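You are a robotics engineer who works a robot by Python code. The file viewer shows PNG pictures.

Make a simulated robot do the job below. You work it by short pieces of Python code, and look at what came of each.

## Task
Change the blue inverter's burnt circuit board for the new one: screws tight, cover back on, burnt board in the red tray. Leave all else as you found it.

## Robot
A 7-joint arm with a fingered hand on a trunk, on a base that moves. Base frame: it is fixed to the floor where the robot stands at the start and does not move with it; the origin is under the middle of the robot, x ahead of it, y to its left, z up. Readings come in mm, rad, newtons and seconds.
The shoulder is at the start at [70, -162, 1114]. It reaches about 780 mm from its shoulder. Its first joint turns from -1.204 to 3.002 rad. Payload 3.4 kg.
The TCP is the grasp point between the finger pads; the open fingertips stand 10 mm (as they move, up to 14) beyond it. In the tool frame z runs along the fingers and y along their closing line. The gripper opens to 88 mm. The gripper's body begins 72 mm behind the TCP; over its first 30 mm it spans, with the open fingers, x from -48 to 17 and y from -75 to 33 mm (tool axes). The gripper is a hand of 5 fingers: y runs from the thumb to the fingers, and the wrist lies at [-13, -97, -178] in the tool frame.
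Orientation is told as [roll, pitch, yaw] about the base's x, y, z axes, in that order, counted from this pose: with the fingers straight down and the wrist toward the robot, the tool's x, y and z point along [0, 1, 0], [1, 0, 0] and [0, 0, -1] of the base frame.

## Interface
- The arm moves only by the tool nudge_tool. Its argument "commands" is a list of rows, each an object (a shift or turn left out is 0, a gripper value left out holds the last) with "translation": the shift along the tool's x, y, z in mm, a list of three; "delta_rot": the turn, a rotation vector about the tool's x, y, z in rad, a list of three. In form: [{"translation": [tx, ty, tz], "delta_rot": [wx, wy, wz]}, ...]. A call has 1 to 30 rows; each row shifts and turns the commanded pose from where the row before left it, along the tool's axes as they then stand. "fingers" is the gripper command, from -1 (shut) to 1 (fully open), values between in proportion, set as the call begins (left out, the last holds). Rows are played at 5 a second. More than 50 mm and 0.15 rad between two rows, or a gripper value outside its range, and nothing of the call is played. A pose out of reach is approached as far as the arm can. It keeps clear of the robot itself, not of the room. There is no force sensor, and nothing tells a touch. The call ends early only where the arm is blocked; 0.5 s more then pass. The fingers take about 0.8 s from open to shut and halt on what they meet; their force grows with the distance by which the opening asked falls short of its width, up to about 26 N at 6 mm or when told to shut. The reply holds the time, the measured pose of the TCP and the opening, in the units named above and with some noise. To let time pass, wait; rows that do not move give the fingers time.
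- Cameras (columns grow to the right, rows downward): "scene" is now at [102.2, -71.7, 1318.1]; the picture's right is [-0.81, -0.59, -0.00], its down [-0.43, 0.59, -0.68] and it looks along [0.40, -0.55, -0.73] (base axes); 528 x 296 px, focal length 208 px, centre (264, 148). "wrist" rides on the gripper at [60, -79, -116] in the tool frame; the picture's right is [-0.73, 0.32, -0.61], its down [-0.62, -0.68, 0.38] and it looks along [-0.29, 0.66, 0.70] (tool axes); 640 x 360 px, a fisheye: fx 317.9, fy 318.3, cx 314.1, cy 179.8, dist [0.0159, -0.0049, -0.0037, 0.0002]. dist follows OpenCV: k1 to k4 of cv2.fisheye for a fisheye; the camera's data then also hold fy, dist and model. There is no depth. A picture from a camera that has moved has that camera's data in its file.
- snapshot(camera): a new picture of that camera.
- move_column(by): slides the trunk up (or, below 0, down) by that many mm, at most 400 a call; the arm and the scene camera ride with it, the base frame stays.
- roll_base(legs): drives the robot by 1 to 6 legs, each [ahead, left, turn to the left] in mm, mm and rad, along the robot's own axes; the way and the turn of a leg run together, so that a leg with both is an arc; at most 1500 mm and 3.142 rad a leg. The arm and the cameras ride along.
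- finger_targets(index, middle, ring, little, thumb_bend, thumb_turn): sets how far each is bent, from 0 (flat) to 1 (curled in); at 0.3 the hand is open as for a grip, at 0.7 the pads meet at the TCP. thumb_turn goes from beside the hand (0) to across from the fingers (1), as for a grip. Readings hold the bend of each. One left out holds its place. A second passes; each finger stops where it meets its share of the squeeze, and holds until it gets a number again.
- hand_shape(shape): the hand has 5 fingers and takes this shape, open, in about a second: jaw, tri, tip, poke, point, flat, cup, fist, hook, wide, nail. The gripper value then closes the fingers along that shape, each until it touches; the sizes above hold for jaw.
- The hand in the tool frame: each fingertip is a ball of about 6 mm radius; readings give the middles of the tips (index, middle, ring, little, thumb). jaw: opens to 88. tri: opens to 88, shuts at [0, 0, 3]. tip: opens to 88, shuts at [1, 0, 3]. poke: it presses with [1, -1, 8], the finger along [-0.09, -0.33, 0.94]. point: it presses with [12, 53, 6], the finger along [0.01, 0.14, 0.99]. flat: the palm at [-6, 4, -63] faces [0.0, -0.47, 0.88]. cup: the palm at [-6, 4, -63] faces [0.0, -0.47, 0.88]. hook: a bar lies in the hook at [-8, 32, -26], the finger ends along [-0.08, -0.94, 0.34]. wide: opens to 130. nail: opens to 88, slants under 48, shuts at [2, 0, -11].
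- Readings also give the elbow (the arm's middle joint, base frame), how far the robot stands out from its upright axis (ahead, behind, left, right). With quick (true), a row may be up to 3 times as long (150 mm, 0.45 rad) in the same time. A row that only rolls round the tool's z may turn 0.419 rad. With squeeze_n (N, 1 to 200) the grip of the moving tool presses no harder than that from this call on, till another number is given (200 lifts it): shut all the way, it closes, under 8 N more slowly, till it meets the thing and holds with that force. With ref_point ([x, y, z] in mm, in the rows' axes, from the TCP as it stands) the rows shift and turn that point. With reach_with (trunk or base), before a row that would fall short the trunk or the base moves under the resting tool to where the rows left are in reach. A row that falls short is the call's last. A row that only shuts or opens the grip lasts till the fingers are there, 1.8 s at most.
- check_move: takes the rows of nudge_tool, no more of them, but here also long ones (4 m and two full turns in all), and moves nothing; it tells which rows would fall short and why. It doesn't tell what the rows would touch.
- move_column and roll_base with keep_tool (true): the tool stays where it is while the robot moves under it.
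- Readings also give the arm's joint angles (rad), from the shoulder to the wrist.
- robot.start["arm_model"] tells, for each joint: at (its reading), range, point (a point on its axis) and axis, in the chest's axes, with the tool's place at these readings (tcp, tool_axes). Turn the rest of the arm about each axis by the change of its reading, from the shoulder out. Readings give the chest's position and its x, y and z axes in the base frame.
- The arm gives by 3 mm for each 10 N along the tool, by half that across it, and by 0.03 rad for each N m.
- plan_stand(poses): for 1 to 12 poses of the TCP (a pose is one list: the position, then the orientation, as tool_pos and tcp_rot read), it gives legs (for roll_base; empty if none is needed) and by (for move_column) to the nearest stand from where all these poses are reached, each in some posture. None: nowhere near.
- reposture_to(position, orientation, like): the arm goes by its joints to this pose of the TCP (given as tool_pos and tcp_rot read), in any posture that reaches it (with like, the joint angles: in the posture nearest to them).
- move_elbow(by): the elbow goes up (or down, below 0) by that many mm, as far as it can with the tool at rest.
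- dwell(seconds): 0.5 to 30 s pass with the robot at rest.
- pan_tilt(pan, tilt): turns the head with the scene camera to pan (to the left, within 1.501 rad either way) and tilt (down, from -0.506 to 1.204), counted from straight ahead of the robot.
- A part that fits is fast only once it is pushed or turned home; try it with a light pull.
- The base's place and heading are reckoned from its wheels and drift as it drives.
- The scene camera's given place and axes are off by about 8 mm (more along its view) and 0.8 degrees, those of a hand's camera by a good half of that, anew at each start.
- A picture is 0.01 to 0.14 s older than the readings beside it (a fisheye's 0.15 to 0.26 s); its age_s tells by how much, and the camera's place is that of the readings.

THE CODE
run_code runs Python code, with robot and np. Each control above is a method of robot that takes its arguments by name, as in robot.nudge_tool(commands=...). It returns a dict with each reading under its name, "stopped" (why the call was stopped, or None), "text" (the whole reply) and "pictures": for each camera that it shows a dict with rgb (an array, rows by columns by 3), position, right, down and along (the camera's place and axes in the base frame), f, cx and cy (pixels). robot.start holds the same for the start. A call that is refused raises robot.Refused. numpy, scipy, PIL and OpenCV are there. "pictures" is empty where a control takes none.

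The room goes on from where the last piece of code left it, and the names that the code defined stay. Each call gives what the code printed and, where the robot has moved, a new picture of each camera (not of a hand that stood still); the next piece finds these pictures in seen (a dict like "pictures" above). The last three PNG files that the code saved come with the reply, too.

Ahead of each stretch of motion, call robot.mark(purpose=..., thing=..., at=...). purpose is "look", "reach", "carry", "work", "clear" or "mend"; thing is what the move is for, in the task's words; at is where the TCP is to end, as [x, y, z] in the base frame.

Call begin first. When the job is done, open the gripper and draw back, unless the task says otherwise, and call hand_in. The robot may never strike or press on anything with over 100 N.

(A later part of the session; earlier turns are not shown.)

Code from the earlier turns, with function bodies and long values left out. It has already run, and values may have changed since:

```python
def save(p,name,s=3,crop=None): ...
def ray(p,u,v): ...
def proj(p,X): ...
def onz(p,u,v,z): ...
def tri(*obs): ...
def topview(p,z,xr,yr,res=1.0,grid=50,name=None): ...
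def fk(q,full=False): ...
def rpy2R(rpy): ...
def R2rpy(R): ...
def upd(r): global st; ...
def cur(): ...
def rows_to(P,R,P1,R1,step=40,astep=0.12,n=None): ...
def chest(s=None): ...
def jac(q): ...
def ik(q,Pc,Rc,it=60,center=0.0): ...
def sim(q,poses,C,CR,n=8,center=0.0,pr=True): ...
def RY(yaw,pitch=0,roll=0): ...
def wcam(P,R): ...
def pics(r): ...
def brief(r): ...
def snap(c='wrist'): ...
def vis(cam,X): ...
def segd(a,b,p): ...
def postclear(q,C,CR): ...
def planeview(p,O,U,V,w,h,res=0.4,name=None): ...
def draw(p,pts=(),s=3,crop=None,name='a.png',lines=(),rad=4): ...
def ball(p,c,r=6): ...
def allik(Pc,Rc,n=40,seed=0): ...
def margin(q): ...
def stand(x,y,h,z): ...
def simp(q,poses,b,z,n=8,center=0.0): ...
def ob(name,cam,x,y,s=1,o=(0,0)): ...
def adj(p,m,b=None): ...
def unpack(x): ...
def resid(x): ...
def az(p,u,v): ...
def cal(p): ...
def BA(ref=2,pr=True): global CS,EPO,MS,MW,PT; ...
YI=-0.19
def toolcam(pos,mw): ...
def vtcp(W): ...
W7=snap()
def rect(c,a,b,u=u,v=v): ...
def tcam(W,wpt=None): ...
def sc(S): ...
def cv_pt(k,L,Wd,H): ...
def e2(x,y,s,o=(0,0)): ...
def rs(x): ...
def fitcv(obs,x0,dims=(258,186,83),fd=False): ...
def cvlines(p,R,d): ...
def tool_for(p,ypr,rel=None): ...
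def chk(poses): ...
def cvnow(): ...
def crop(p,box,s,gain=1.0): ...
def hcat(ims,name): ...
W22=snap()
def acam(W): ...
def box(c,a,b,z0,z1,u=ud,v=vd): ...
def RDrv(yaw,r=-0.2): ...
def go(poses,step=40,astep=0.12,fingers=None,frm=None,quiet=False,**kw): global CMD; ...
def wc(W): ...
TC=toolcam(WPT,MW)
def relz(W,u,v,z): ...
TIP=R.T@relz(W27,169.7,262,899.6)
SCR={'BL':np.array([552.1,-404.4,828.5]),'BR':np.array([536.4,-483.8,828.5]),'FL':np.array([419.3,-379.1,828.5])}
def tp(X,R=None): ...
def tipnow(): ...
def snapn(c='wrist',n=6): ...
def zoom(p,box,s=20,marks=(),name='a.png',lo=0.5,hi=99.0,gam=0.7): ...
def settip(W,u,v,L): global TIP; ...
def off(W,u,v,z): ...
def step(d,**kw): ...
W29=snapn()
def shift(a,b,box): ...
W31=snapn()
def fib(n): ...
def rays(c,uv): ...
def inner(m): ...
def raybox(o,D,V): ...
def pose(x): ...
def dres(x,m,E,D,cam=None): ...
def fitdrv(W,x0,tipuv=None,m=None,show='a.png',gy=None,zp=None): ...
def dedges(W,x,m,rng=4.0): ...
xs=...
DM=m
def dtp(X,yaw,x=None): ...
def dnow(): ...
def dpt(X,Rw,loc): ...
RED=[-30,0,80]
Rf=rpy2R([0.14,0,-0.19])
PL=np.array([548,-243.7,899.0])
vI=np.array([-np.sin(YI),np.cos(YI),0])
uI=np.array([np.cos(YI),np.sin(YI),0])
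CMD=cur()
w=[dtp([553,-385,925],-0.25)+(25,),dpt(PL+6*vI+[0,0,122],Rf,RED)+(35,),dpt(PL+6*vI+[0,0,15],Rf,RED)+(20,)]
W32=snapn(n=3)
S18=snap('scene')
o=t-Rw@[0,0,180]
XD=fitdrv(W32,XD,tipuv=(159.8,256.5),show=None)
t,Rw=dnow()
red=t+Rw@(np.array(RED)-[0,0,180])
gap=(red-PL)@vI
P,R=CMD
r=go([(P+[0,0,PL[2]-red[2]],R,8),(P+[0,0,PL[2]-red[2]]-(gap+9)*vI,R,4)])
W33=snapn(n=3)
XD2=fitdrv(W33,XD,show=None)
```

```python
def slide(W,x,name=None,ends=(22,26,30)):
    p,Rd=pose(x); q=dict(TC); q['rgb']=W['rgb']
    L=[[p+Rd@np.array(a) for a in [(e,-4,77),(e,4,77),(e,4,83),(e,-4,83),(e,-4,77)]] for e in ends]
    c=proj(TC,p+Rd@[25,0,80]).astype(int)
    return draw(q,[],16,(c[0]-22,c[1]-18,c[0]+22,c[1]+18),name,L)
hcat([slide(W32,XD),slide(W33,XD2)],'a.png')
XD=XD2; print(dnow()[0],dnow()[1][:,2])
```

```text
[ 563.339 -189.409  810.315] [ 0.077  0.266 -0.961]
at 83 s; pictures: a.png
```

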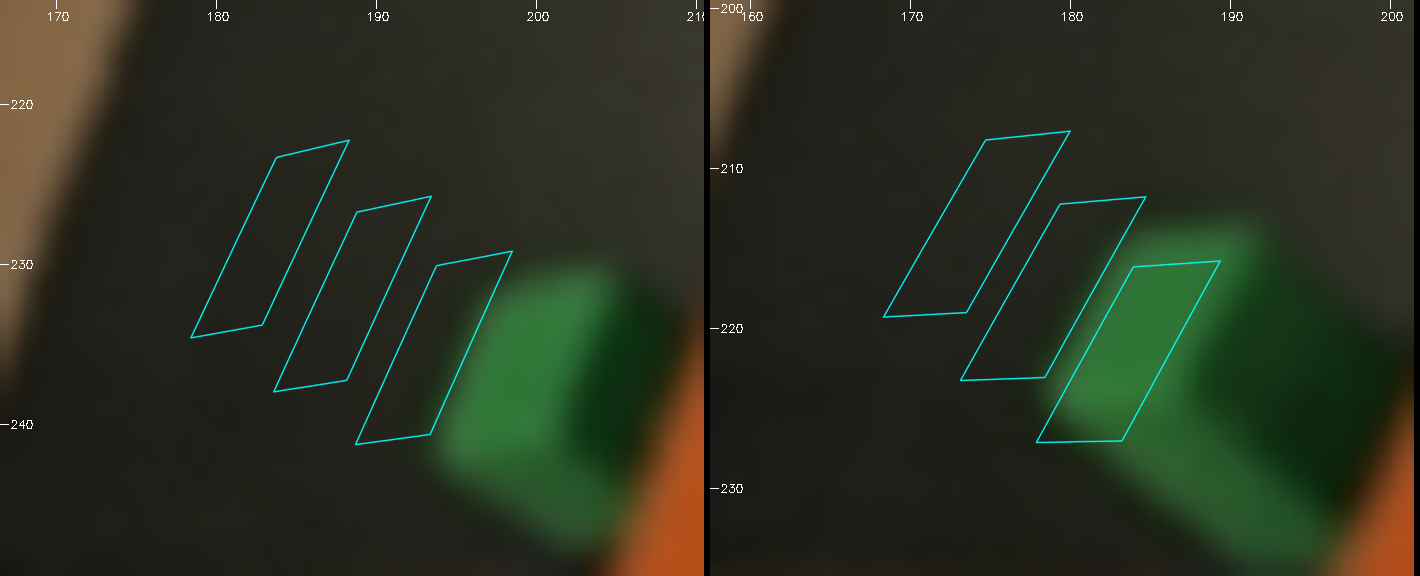

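```python
r=step(-9*vI+[0,0,-2],step=3); print(CMD[0],r['fingertips'])
W34=snapn(n=3); XD3=fitdrv(W34,XD+[0,0,0,0,0.03,0],show='b.png')
def slide(W,x,name=None,ends=(21,25,29)):
    p,Rd=pose(x); q=dict(TC); q['rgb']=W['rgb']
    L=[[p+Rd@np.array(a) for a in [(e,-4,71.5),(e,4,71.5),(e,4,78.5),(e,-4,78.5),(e,-4,71.5)]] for e in ends]
    c=proj(TC,p+Rd@[25,0,75]).astype(int)
    return draw(q,[],14,(c[0]-20,c[1]-18,c[0]+22,c[1]+18),name,L)
hcat([slide(W33,XD),slide(W34,XD3)],'a.png'); XD=XD3; print(dnow()[0],dnow()[1][:,2])
```

```text
stop None t 83.7 pos [549.6, -244.3, 979.3] rot [-0.096, 0.035, -0.37] w 34.0 q [1.361, 1.33, -1.897, 2.108, -2.594, 1.114, -1.644] elb [294.6, -363.6, 1275.1]
[ 549.074 -243.815  976.709] [[10.7, 26.2, 2.5], [-9.1, 28.2, 4.6], [-23.3, 43.9, 0.1], [-35.7, 41.7, -13.1], [-3.1, -22.3, 4.4]]
p [-0.075 -1.197 -2.408] axis [0.382 0.003 0.924] twist 6.0 tip [ 68.637  -0.658 163.96 ] [137.783 237.402] n 199 rms 0.19
[ 562.471 -192.868  809.643] [ 0.077  0.283 -0.956]
at 84 s; pictures: scene, wrist, b.png, a.png
```

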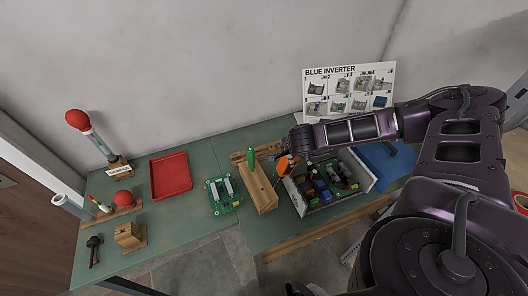

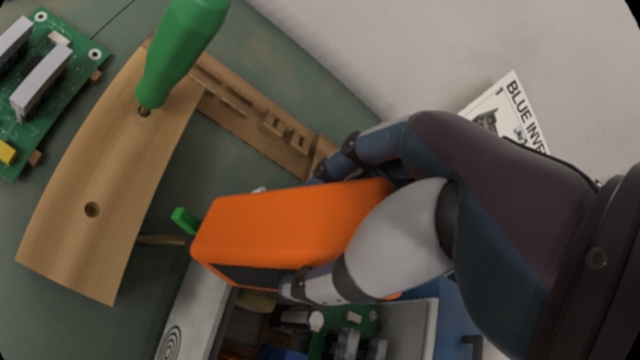

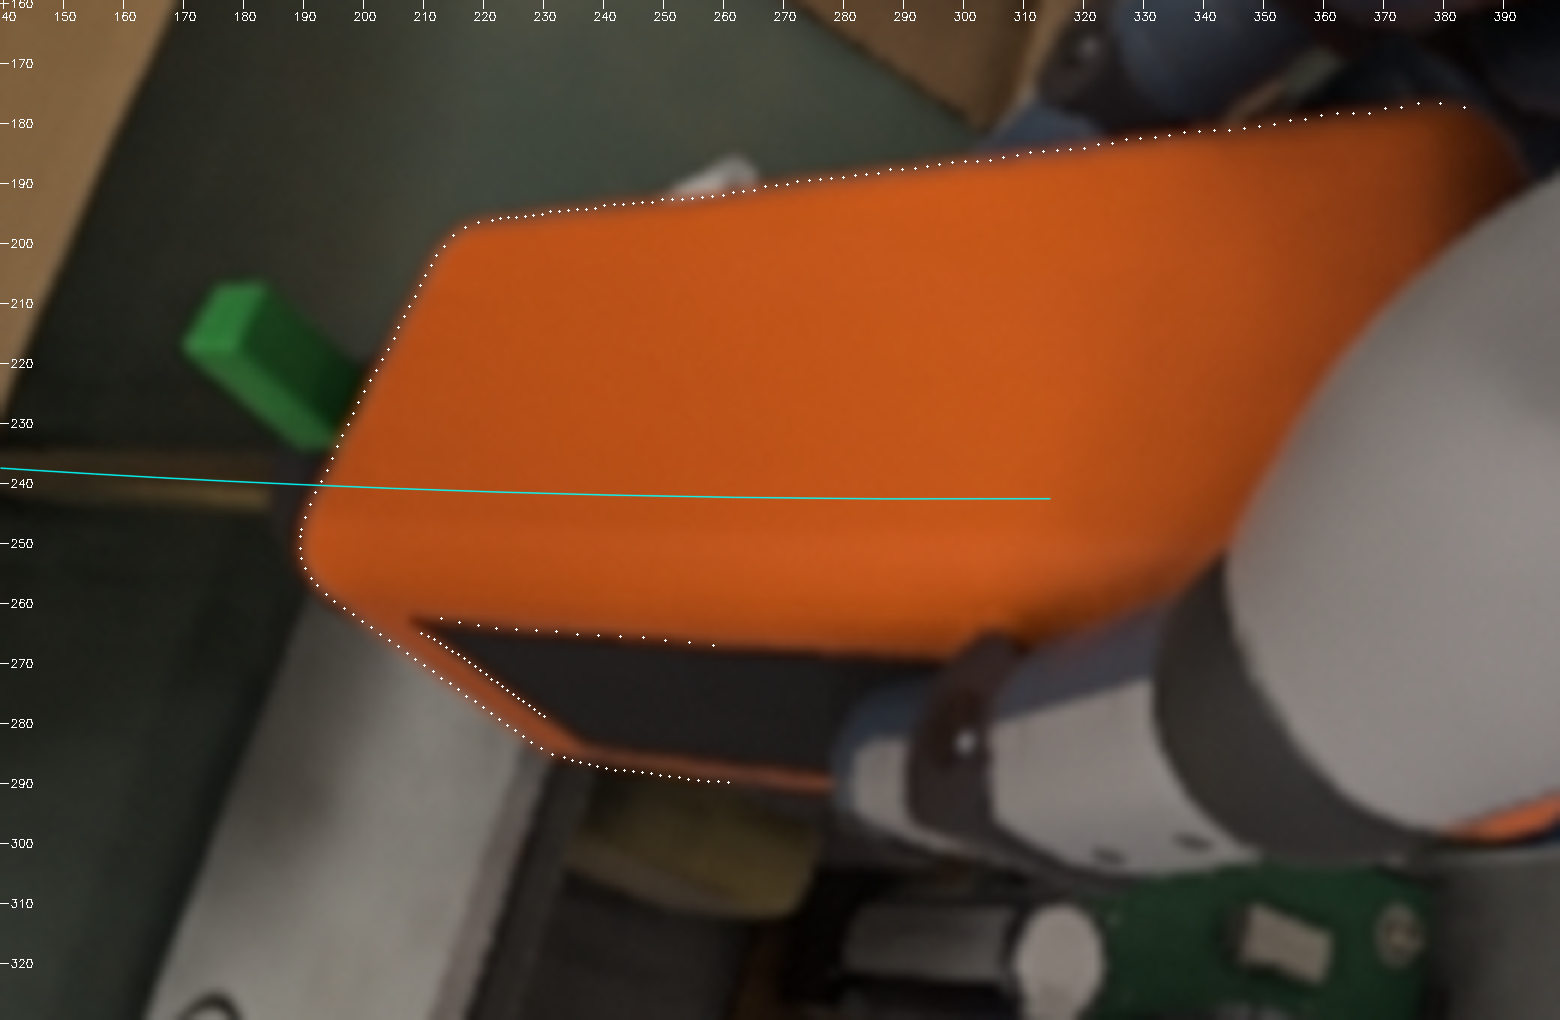

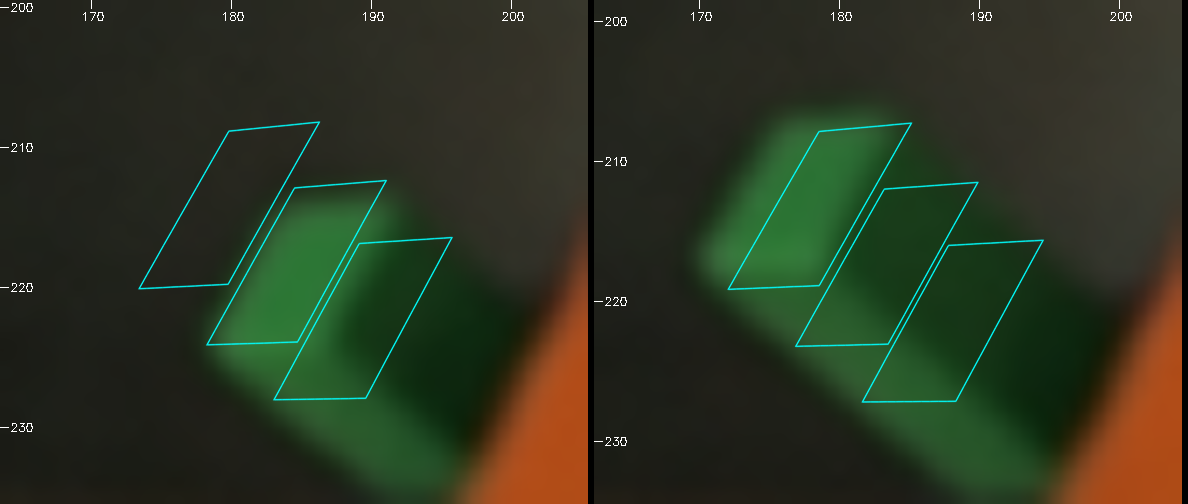

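```python
robot.mark(purpose="mend", thing="driver tipped in the grip", at=(CMD[0]+[2,47,12]).round().tolist())
r=step([2,47,12],step=6); print(CMD[0],r['fingertips'])
W35=snapn(n=3); XD=fitdrv(W35,xs[3],show='b.png'); slide(W35,XD,'a.png'); print(dnow()[0],dnow()[1][:,2])
```

```text
stop None t 85.9 pos [552.5, -200.0, 990.3] rot [-0.106, 0.032, -0.37] w 34.1 q [1.395, 1.222, -1.906, 2.189, -2.587, 1.272, -1.541] elb [322.8, -354.3, 1272.7]
[ 551.074 -196.815  988.709] [[9.3, 26.1, 2.7], [-10.3, 27.9, 2.6], [-23.3, 43.9, 0.1], [-35.7, 41.7, -13.1], [-4.1, -22.3, 4.8]]
p [-1.577  0.157 -1.926] axis [ 0.223 -0.009  0.975] twist 8.1 tip [ 38.61   -1.374 173.524] [162.616 260.799] n 198 rms 0.14
[ 553.195 -178.781  813.799] [ 0.005  0.125 -0.992]
at 86 s; pictures: scene, wrist, b.png, a.png
```

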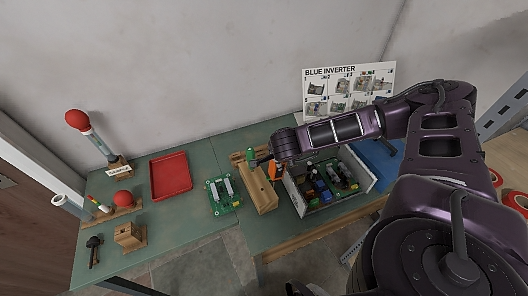

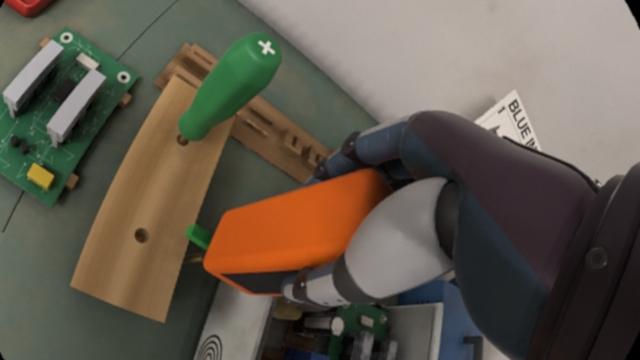

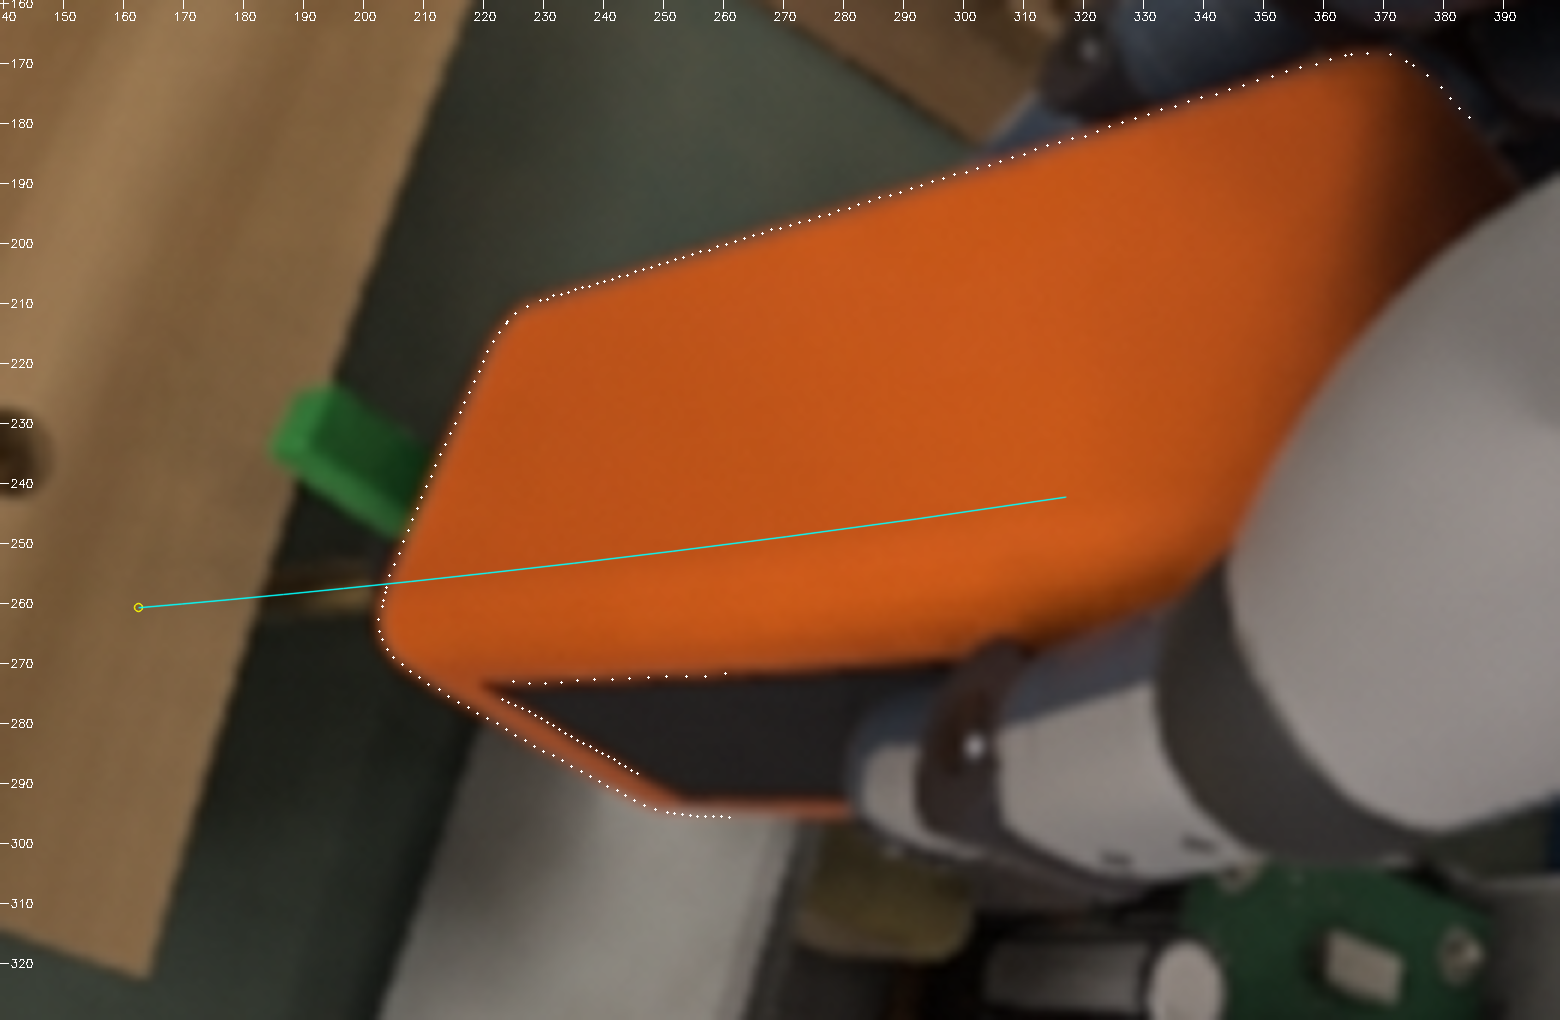

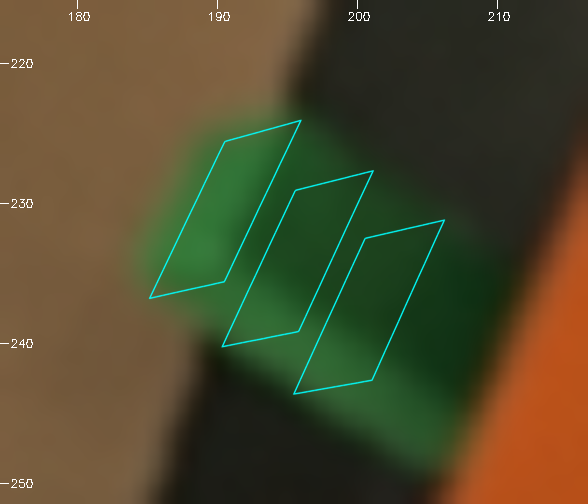

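```python
YW=-0.32; ZH=830.0
for k in SCR: SCR[k][2]=ZH
robot.mark(purpose="carry", thing="power screwdriver to the back left screw", at=dtp(SCR['BL'],YW)[0].round().tolist())
P,R=CMD
r=go([(P+[-1,-8,30],R,20),dtp([555,-205,922],-0.25)+(25,),dtp([553,-370,922],YW)+(35,),dtp([552.1,-404.4,895],YW)+(25,),dtp(SCR['BL']+[0,0,14],YW)+(15,)]); print(r['fingertips'])
def look(box=None,n=4,tipuv=None,tgt=None,s=20):
    global XD,WL
    WL=snapn(n=n); XD=fitdrv(WL,XD,tipuv=tipuv,show=None); p,Rd=pose(XD); uv=proj(TC,p+Rd@[0,0,DM['tip']])
    t,Rw=dnow(); print('tip world',t,'axis',Rw[:,2],'cmd-read',CMD[0]-cur()[0])
    c=np.round(uv).astype(int); ms=[uv]+([proj(wc(WL),tgt)] if tgt is not None else [])
    zoom(WL,box or (c[0]-24,c[1]-18,c[0]+36,c[1]+18),s,ms); return WL
W36=look(tgt=SCR['BL']-[0,0,3])
```

```text
stop None t 89.7 pos [552.6, -404.5, 1021.7] rot [-0.22, -0.003, -0.46] w 34.0 q [1.913, 1.524, -2.306, 1.813, -2.391, 0.948, -2.08] elb [239.5, -379.5, 1299.4]
[[9.3, 26.1, 2.7], [-10.3, 27.9, 2.6], [-23.3, 43.9, 0.1], [-35.7, 41.7, -13.1], [-2.9, -21.3, 5.2]]
p [-0.589 -0.278 -1.894] axis [ 0.241 -0.003  0.97 ] twist 6.2 tip [ 42.876  -0.808 172.778] [159.291 257.334] n 200 rms 0.11
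tip world [ 554.191 -400.671  843.728] axis [ 0.011  0.021 -1.   ] cmd-read [-0.13   1.152  0.069]
at 90 s; pictures: scene, wrist, a.png
```

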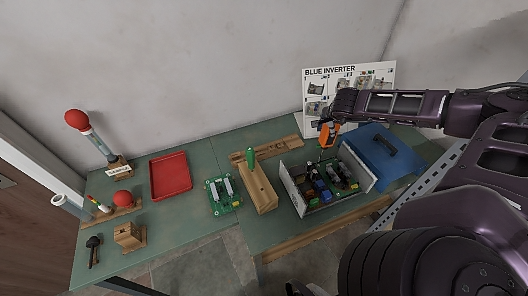

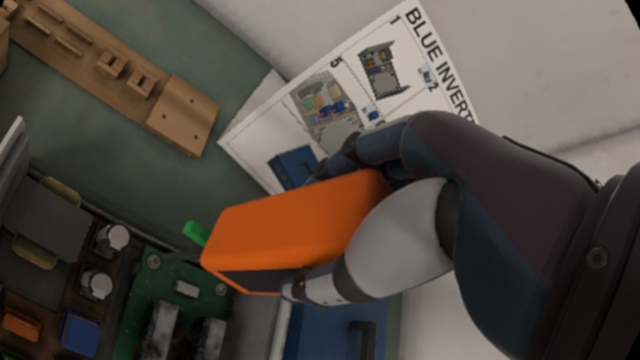

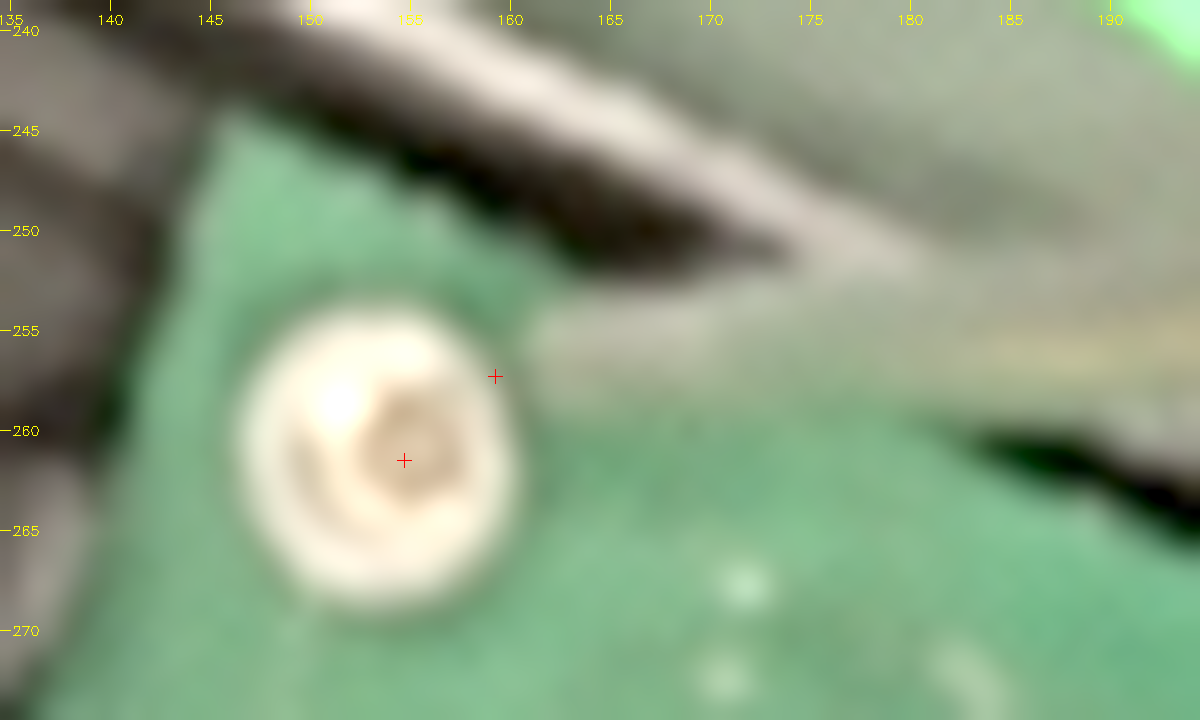

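```python
def aim(W,tipuv,tuv,zt,L=None):
    """offset (world) from the tip to a point seen at tuv lying at height zt"""
    global XD,TIP
    x=fitdrv(W,XD,tipuv=tipuv,show=None); XD=x; p,Rd=pose(x); L=np.linalg.norm(p+Rd@[0,0,DM['tip']]) if L is None else L
    settip(W,*tipuv,L); e=off(W,*tuv,zt); print('L',round(L,1),'offset',e); return e
ZR=827.0
e=aim(W36,(162.3,256.6),(153.2,261.1),ZR)
robot.mark(purpose="work", thing="back left screw", at=(CMD[0]+[e[0],e[1],e[2]+3]).round().tolist())
r=step([e[0],e[1],e[2]+3+4.5],step=5)
W37=look(tgt=SCR['BL']-[0,0,3])
```

```text
p [ 0.075 -1.379 -2.692] axis [0.229 0.015 0.973] twist 5.7 tip [ 41.326   1.249 172.498] [161.937 256.507] n 198 rms 0.14
L 177.4 offset [ -3.97    1.829 -17.343]
stop None t 90.8 pos [548.3, -402.8, 1012.2] rot [-0.22, -0.004, -0.46] w 34.0 q [1.89, 1.524, -2.314, 1.824, -2.424, 0.934, -2.042] elb [236.7, -379.1, 1299.1]
p [-0.54  -0.383 -2.015] axis [ 0.241 -0.001  0.97 ] twist 6.2 tip [ 42.896  -0.633 172.666] [159.4   257.146] n 200 rms 0.11
tip world [ 550.226 -399.089  834.334] axis [ 0.013  0.02  -1.   ] cmd-read [ 0.201  1.282 -0.273]
at 91 s; pictures: scene, wrist, a.png
```

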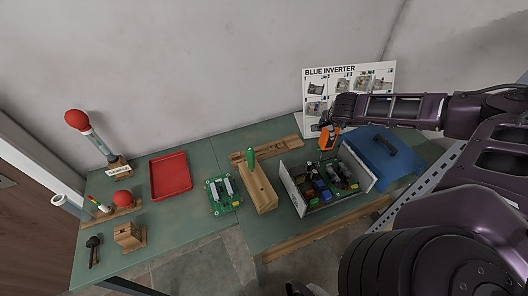

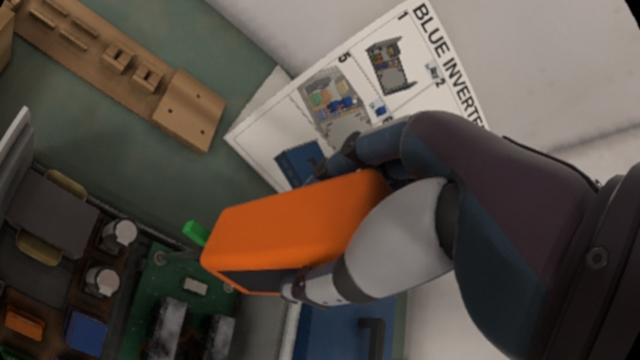

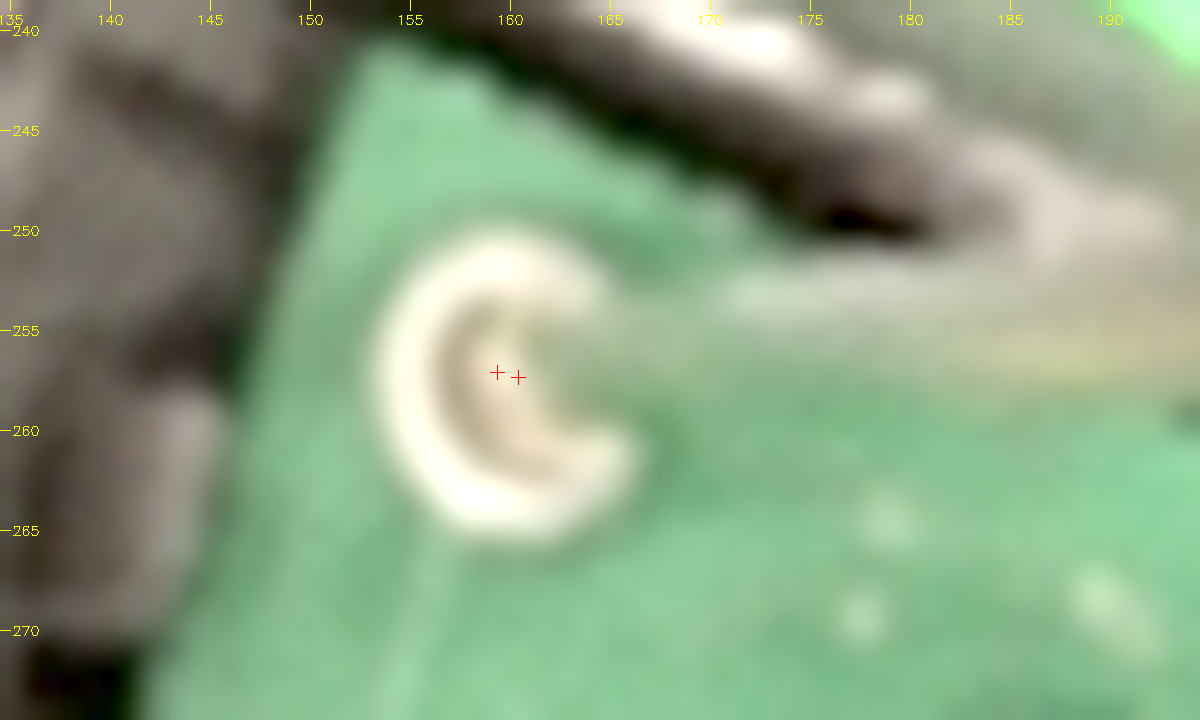

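```python
e=aim(W37,(162.4,256.5),(160.1,257.7),ZR)
P,R=CMD
r=go([(P+[e[0],e[1],-3],R,3),(P+[e[0],e[1],-7.5],R,2.5)]); print(CMD[0],r['fingertips'])
Ws_=[snap()]
for i in range(2):
    r=upd(robot.dwell(seconds=0.5)); brief(r); print(r['fingertips']); Ws_.append(snap())
print([w['position'] for w in Ws_])
hcat([zoom(W,(148,244,178,272),18,[],None) for W in Ws_],'a.png')
```

```text
p [ 0.107 -1.443 -2.74 ] axis [0.229 0.016 0.973] twist 5.6 tip [ 41.306   1.417 172.458] [162.061 256.366] n 198 rms 0.15
L 177.3 offset [-0.572 -0.981 -7.888]
stop None t 92.0 pos [546.6, -402.8, 1008.2] rot [-0.22, -0.007, -0.46] w 34.0 q [1.871, 1.513, -2.321, 1.81, -2.438, 0.911, -2.019] elb [240.1, -377.9, 1299.7]
[ 547.928 -402.499 1004.427] [[9.3, 26.1, 2.7], [-10.3, 27.9, 2.6], [-23.3, 43.9, 0.1], [-35.7, 41.7, -13.1], [-2.9, -21.3, 5.2]]
stop None t 92.5 pos [546.4, -403.0, 1008.1] rot [-0.22, -0.007, -0.46] w 34.0 q [1.871, 1.513, -2.321, 1.81, -2.438, 0.911, -2.019] elb [240.1, -377.9, 1299.7]
[[9.3, 26.1, 2.7], [-10.3, 27.9, 2.6], [-23.3, 43.9, 0.1], [-35.7, 41.7, -13.1], [-3.4, -22.0, 5.3]]
stop None t 93.0 pos [546.3, -403.0, 1008.1] rot [-0.22, -0.007, -0.46] w 34.0 q [1.871, 1.513, -2.321, 1.81, -2.438, 0.911, -2.019] elb [240.1, -377.9, 1299.7]
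[[9.3, 26.1, 2.7], [-10.3, 27.9, 2.6], [-23.3, 43.9, 0.1], [-35.7, 41.7, -13.1], [-3.4, -22.0, 5.3]]
[array([ 515.4, -292.9, 1107.4]), array([ 515.3, -293.1, 1107.3]), array([ 515.2, -293.1, 1107.3])]
at 93 s; pictures: scene, wrist, a.png
```

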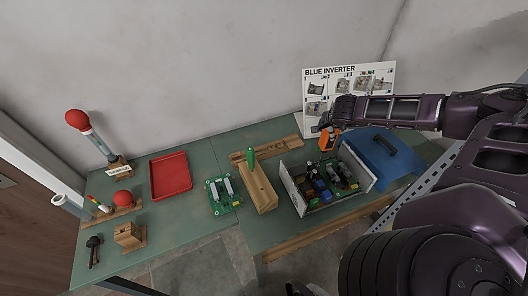

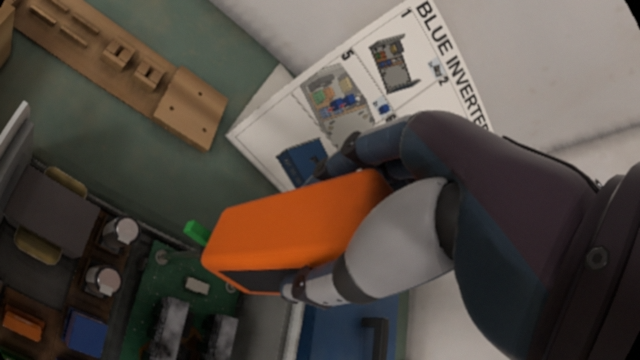

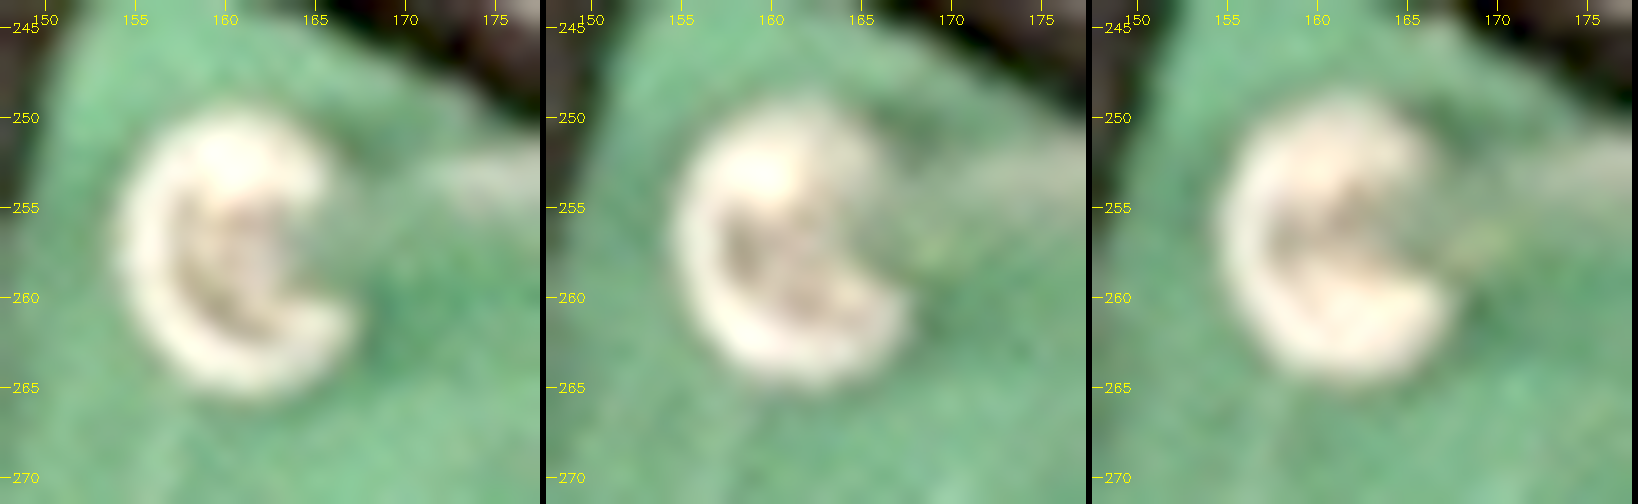

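```python
r=step([0,0,-2.5],step=2.5); print(CMD[0],r['fingertips'])
Ws_=[snap()]
r=upd(robot.dwell(seconds=0.5)); brief(r); print(r['fingertips']); Ws_.append(snap())
print([w['position'] for w in Ws_])
hcat([zoom(W,(148,244,182,272),18,[],None) for W in Ws_],'a.png')
```

```text
stop None t 93.3 pos [546.2, -402.8, 1007.8] rot [-0.22, -0.009, -0.46] w 34.0 q [1.869, 1.513, -2.321, 1.81, -2.442, 0.909, -2.016] elb [240.1, -377.9, 1299.7]
[ 547.928 -402.499 1001.927] [[9.3, 26.1, 2.7], [-10.3, 27.9, 2.6], [-23.3, 43.9, 0.1], [-35.7, 41.7, -13.1], [-3.4, -22.0, 5.3]]
stop None t 94.3 pos [545.8, -404.9, 1007.0] rot [-0.218, -0.002, -0.474] w 34.6 q [1.868, 1.51, -2.321, 1.805, -2.431, 0.916, -2.012] elb [240.1, -383.3, 1301.9]
[[8.1, 27.4, 3.8], [-10.7, 25.0, 3.0], [-23.3, 43.9, 0.1], [-35.7, 41.7, -13.1], [4.3, -22.8, 5.0]]
[array([ 513.4, -294.1, 1106.1]), array([ 514.7, -293. , 1106.9])]
at 95 s; pictures: scene, wrist, a.png
```

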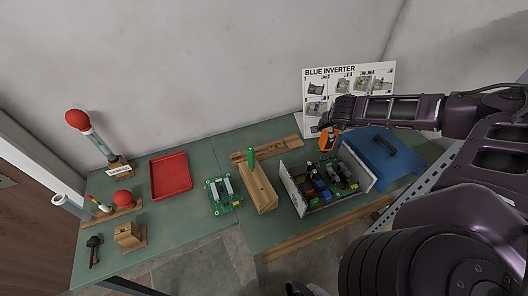

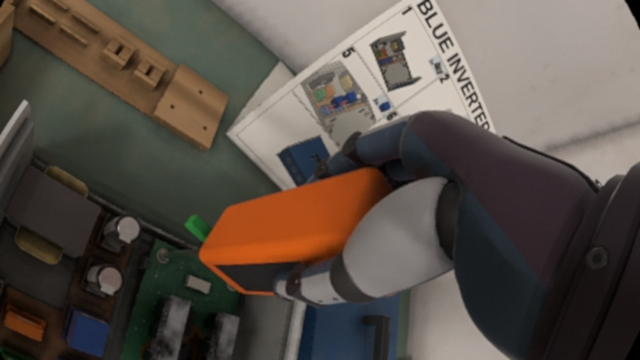

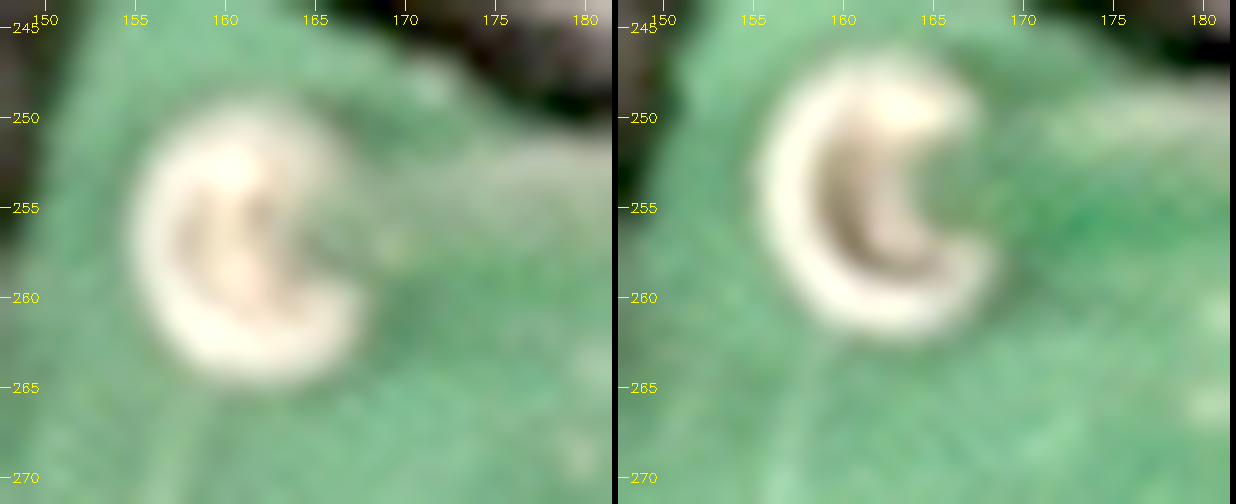

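```python
Wa=snap()
r=upd(robot.dwell(seconds=0.5)); brief(r); print(r['fingertips']); Wb=snap()
print(Wa['position'],Wb['position'])
x_=fitdrv(Wb,XD,show=None)
hcat([zoom(W,(148,240,188,272),16,[],None) for W in (Ws_[-1],Wa,Wb)],'a.png')
```

```text
stop None t 98.3 pos [548.4, -402.1, 1010.5] rot [-0.219, -0.012, -0.462] w 34.4 q [1.869, 1.513, -2.32, 1.806, -2.436, 0.909, -2.021] elb [239.7, -378.3, 1295.7]
[[8.8, 26.0, 2.9], [-10.4, 28.1, 2.3], [-23.3, 43.9, 0.1], [-35.7, 41.7, -13.1], [-2.6, -22.6, 4.9]]
[ 515.2 -293.1 1106.6] [ 515.  -293.4 1107.9]
p [-0.76  -0.444 -3.285] axis [0.234 0.003 0.972] twist 4.4 tip [ 41.284   0.062 171.735] [161.448 257.43 ] n 198 rms 0.11
at 99 s; pictures: scene, wrist, a.png
```

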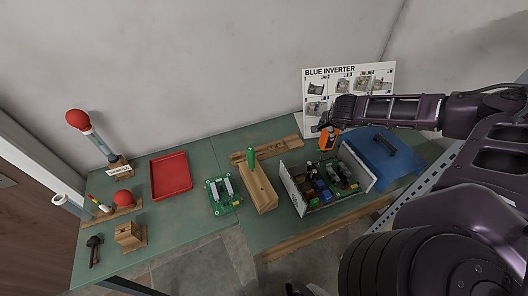

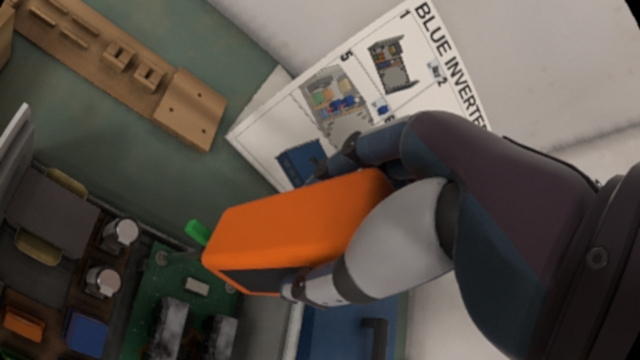

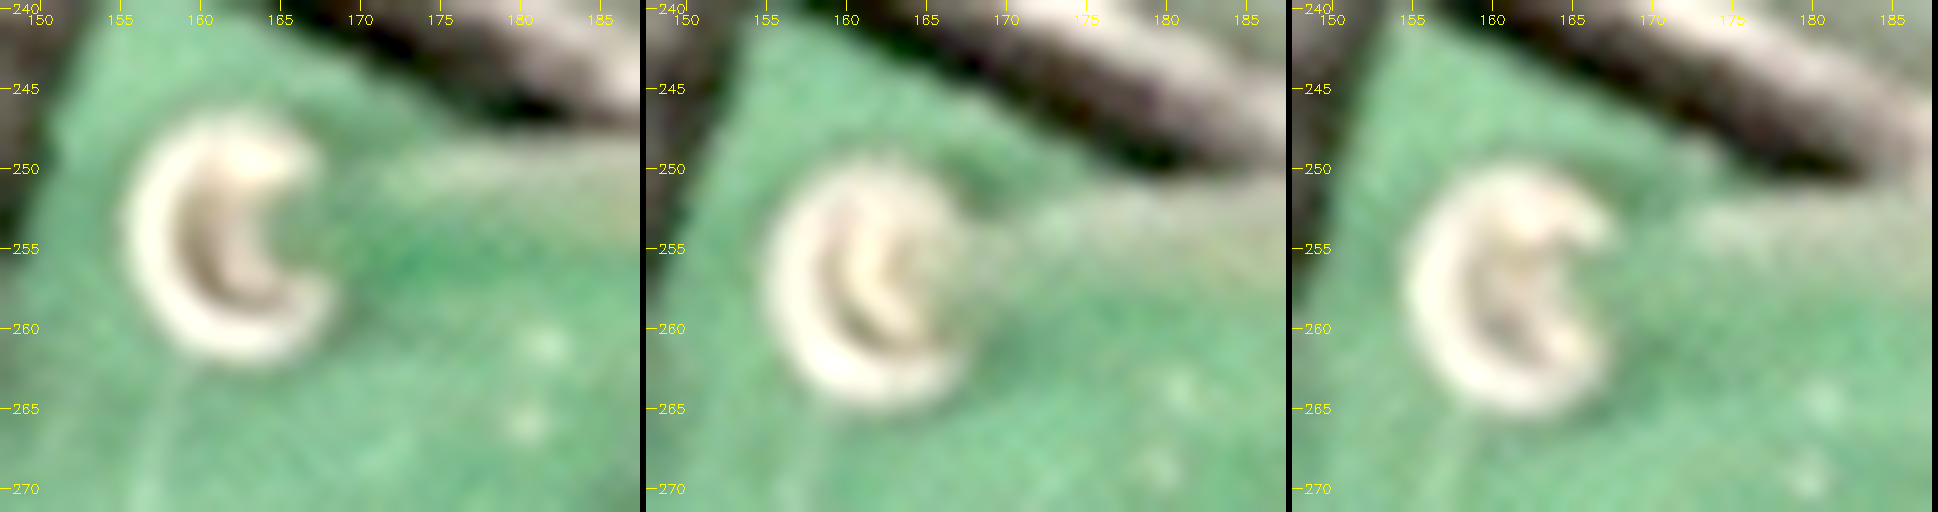

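```python
Wa=snap()
r=step([0,0,2],step=1); print(CMD[0],r['fingertips']); Wb=snap()
r=upd(robot.dwell(seconds=0.8)); brief(r); print(r['fingertips']); Wc=snap()
print(Wa['position'],Wb['position'],Wc['position'])
for W in (Wa,Wc): x_=fitdrv(W,XD,show=None)
hcat([zoom(W,(148,240,188,272),16,[],None) for W in (Wa,Wb,Wc)],'a.png')
```

```text
stop None t 102.4 pos [548.2, -403.1, 1010.1] rot [-0.219, -0.007, -0.46] w 34.4 q [1.873, 1.515, -2.318, 1.808, -2.433, 0.911, -2.026] elb [239.2, -381.0, 1297.2]
[ 547.928 -402.499 1003.927] [[8.8, 26.0, 2.9], [-10.4, 28.1, 2.3], [-23.3, 43.9, 0.1], [-35.7, 41.7, -13.1], [-2.6, -22.6, 4.9]]
stop None t 103.7 pos [548.2, -403.1, 1010.1] rot [-0.219, -0.007, -0.46] w 34.4 q [1.873, 1.515, -2.318, 1.808, -2.433, 0.913, -2.026] elb [239.2, -381.0, 1297.2]
[[8.8, 26.0, 2.9], [-10.4, 28.1, 2.3], [-23.3, 43.9, 0.1], [-35.7, 41.7, -13.1], [-2.6, -22.6, 4.9]]
[ 514.9 -293.4 1107.9] [ 515.5 -295.7 1108.7] [ 515.4 -295.5 1108.7]
p [-0.872 -0.381 -3.23 ] axis [0.235 0.    0.972] twist 4.7 tip [ 41.383  -0.308 171.74 ] [161.142 257.691] n 197 rms 0.1
p [-0.731 -0.519 -3.19 ] axis [0.237 0.002 0.972] twist 4.6 tip [ 41.913  -0.148 171.685] [160.772 257.186] n 198 rms 0.12
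at 104 s; pictures: scene, wrist, a.png
```

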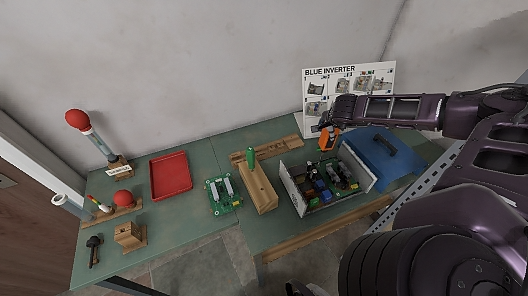

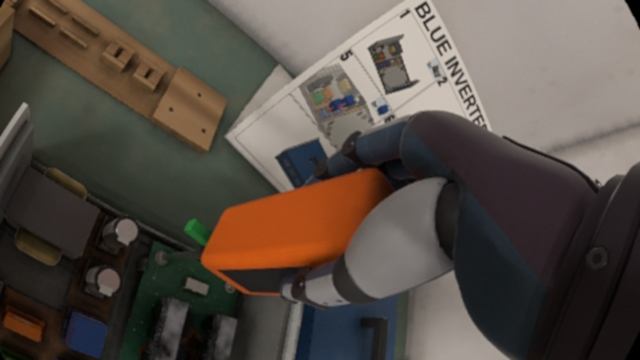

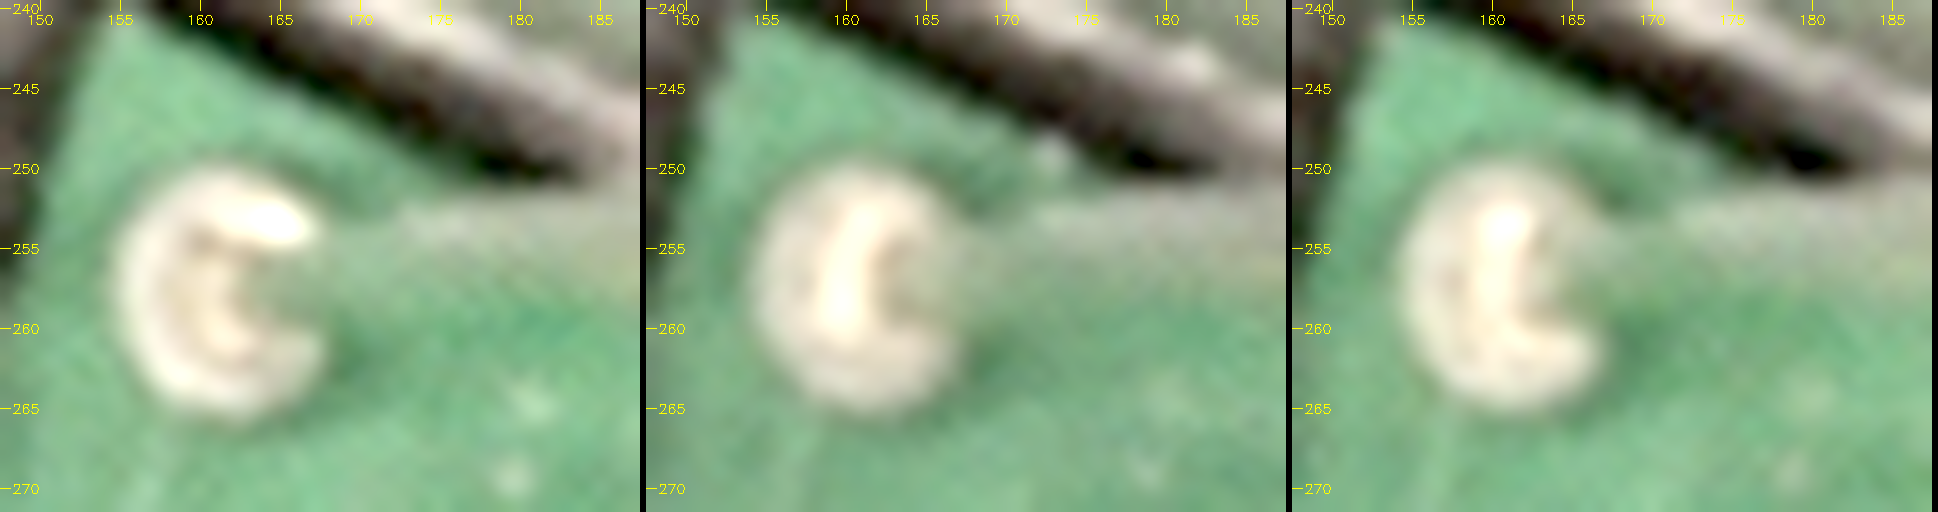

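```python
robot.mark(purpose="carry", thing="back left screw", at=(CMD[0]+[0,0,32]).round().tolist())
P,R=CMD
r=go([(P+[0,0,16],R,3),(P+[0,0,32],R,8)]); print(r['fingertips'])
W38=look(tgt=SCR['BL']-[0,0,3]); S19=snapn('scene'); draw(sc(S19),[dnow()[0]],14,(300,140,345,180),'b.png');
```

```text
stop None t 106.6 pos [547.5, -403.5, 1036.5] rot [-0.22, -0.007, -0.461] w 34.4 q [1.923, 1.564, -2.246, 1.852, -2.367, 1.002, -2.138] elb [225.8, -380.7, 1297.9]
[[8.8, 26.0, 2.9], [-10.4, 28.1, 2.3], [-23.3, 43.9, 0.1], [-35.7, 41.7, -13.1], [-2.6, -22.6, 4.9]]
p [-0.384 -0.363 -1.99 ] axis [0.236 0.004 0.972] twist 4.5 tip [ 42.006   0.316 172.946] [160.689 256.96 ] n 200 rms 0.1
tip world [ 550.345 -401.282  858.562] axis [ 0.018  0.011 -1.   ] cmd-read [ 0.428  1.001 -0.573]
at 107 s; pictures: scene, wrist, a.png, b.png
```

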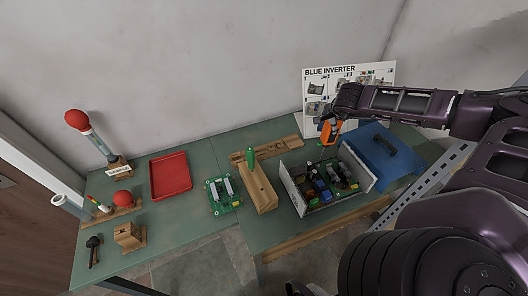

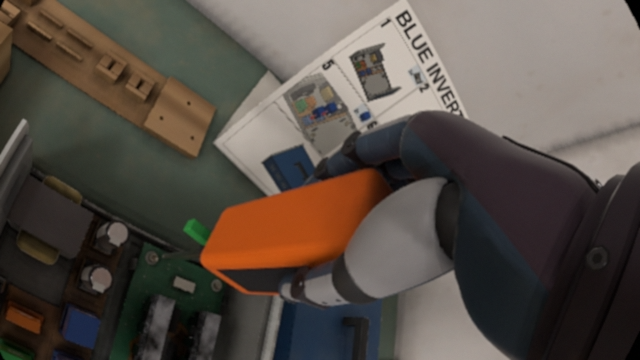

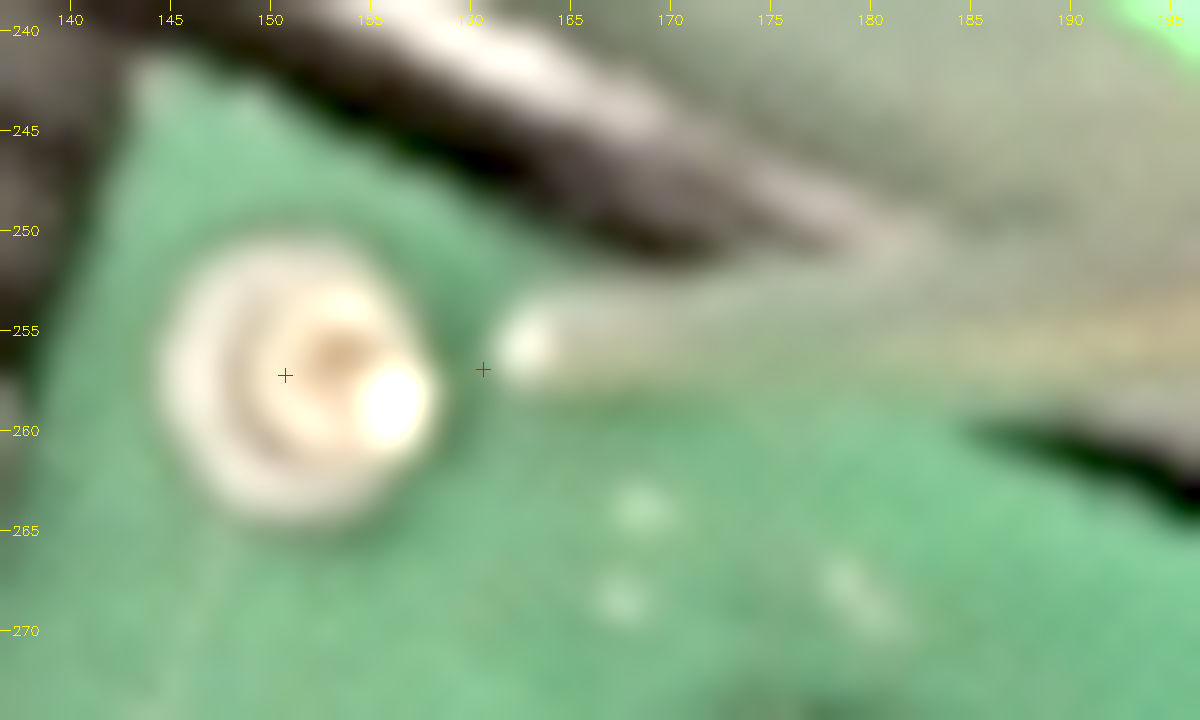

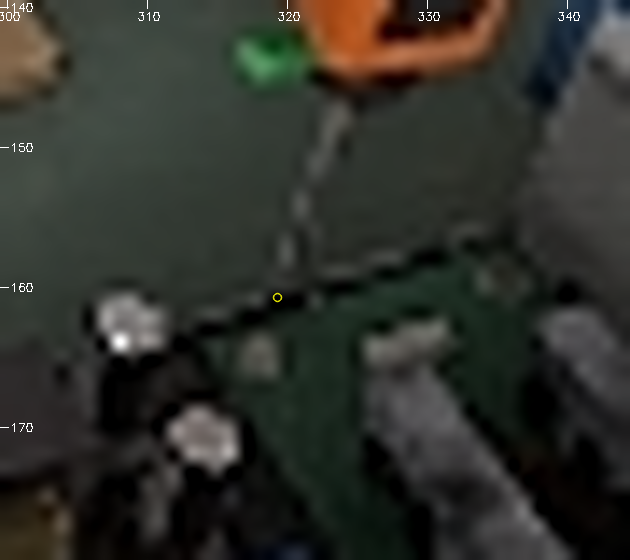

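```python
robot.mark(purpose="reach", thing="back right screw", at=dtp(SCR['BR'],YW)[0].round().tolist())
XD=fitdrv(W38,XD,tipuv=(162.9,255.9),show=None)
# the tip read (549,-402) on the back left screw: keep that local offset
LOC=np.array([-2.5,1.5,0])
r=go([dtp(SCR['BR']+LOC+[0,8,26],YW)+(25,),dtp(SCR['BR']+LOC+[0,0,12],YW)+(10,)])
W39=look(tgt=SCR['BR']-[0,0,3])
```

```text
p [ 0.192 -1.383 -2.79 ] axis [0.226 0.02  0.974] twist 4.0 tip [ 40.879   2.135 172.516] [162.847 256.033] n 197 rms 0.13
stop None t 108.0 pos [534.0, -484.2, 1022.3] rot [-0.229, 0.02, -0.395] w 34.4 q [1.861, 1.602, -2.22, 1.557, -2.159, 0.749, -2.525] elb [216.3, -380.3, 1292.2]
p [-0.225 -0.635 -2.289] axis [0.235 0.008 0.972] twist 4.2 tip [ 41.987   0.853 172.685] [161.076 256.452] n 202 rms 0.12
tip world [ 532.158 -481.601  844.61 ] axis [-0.008  0.012 -1.   ] cmd-read [ 0.812  0.632 -3.001]
at 108 s; pictures: scene, wrist, a.png
```

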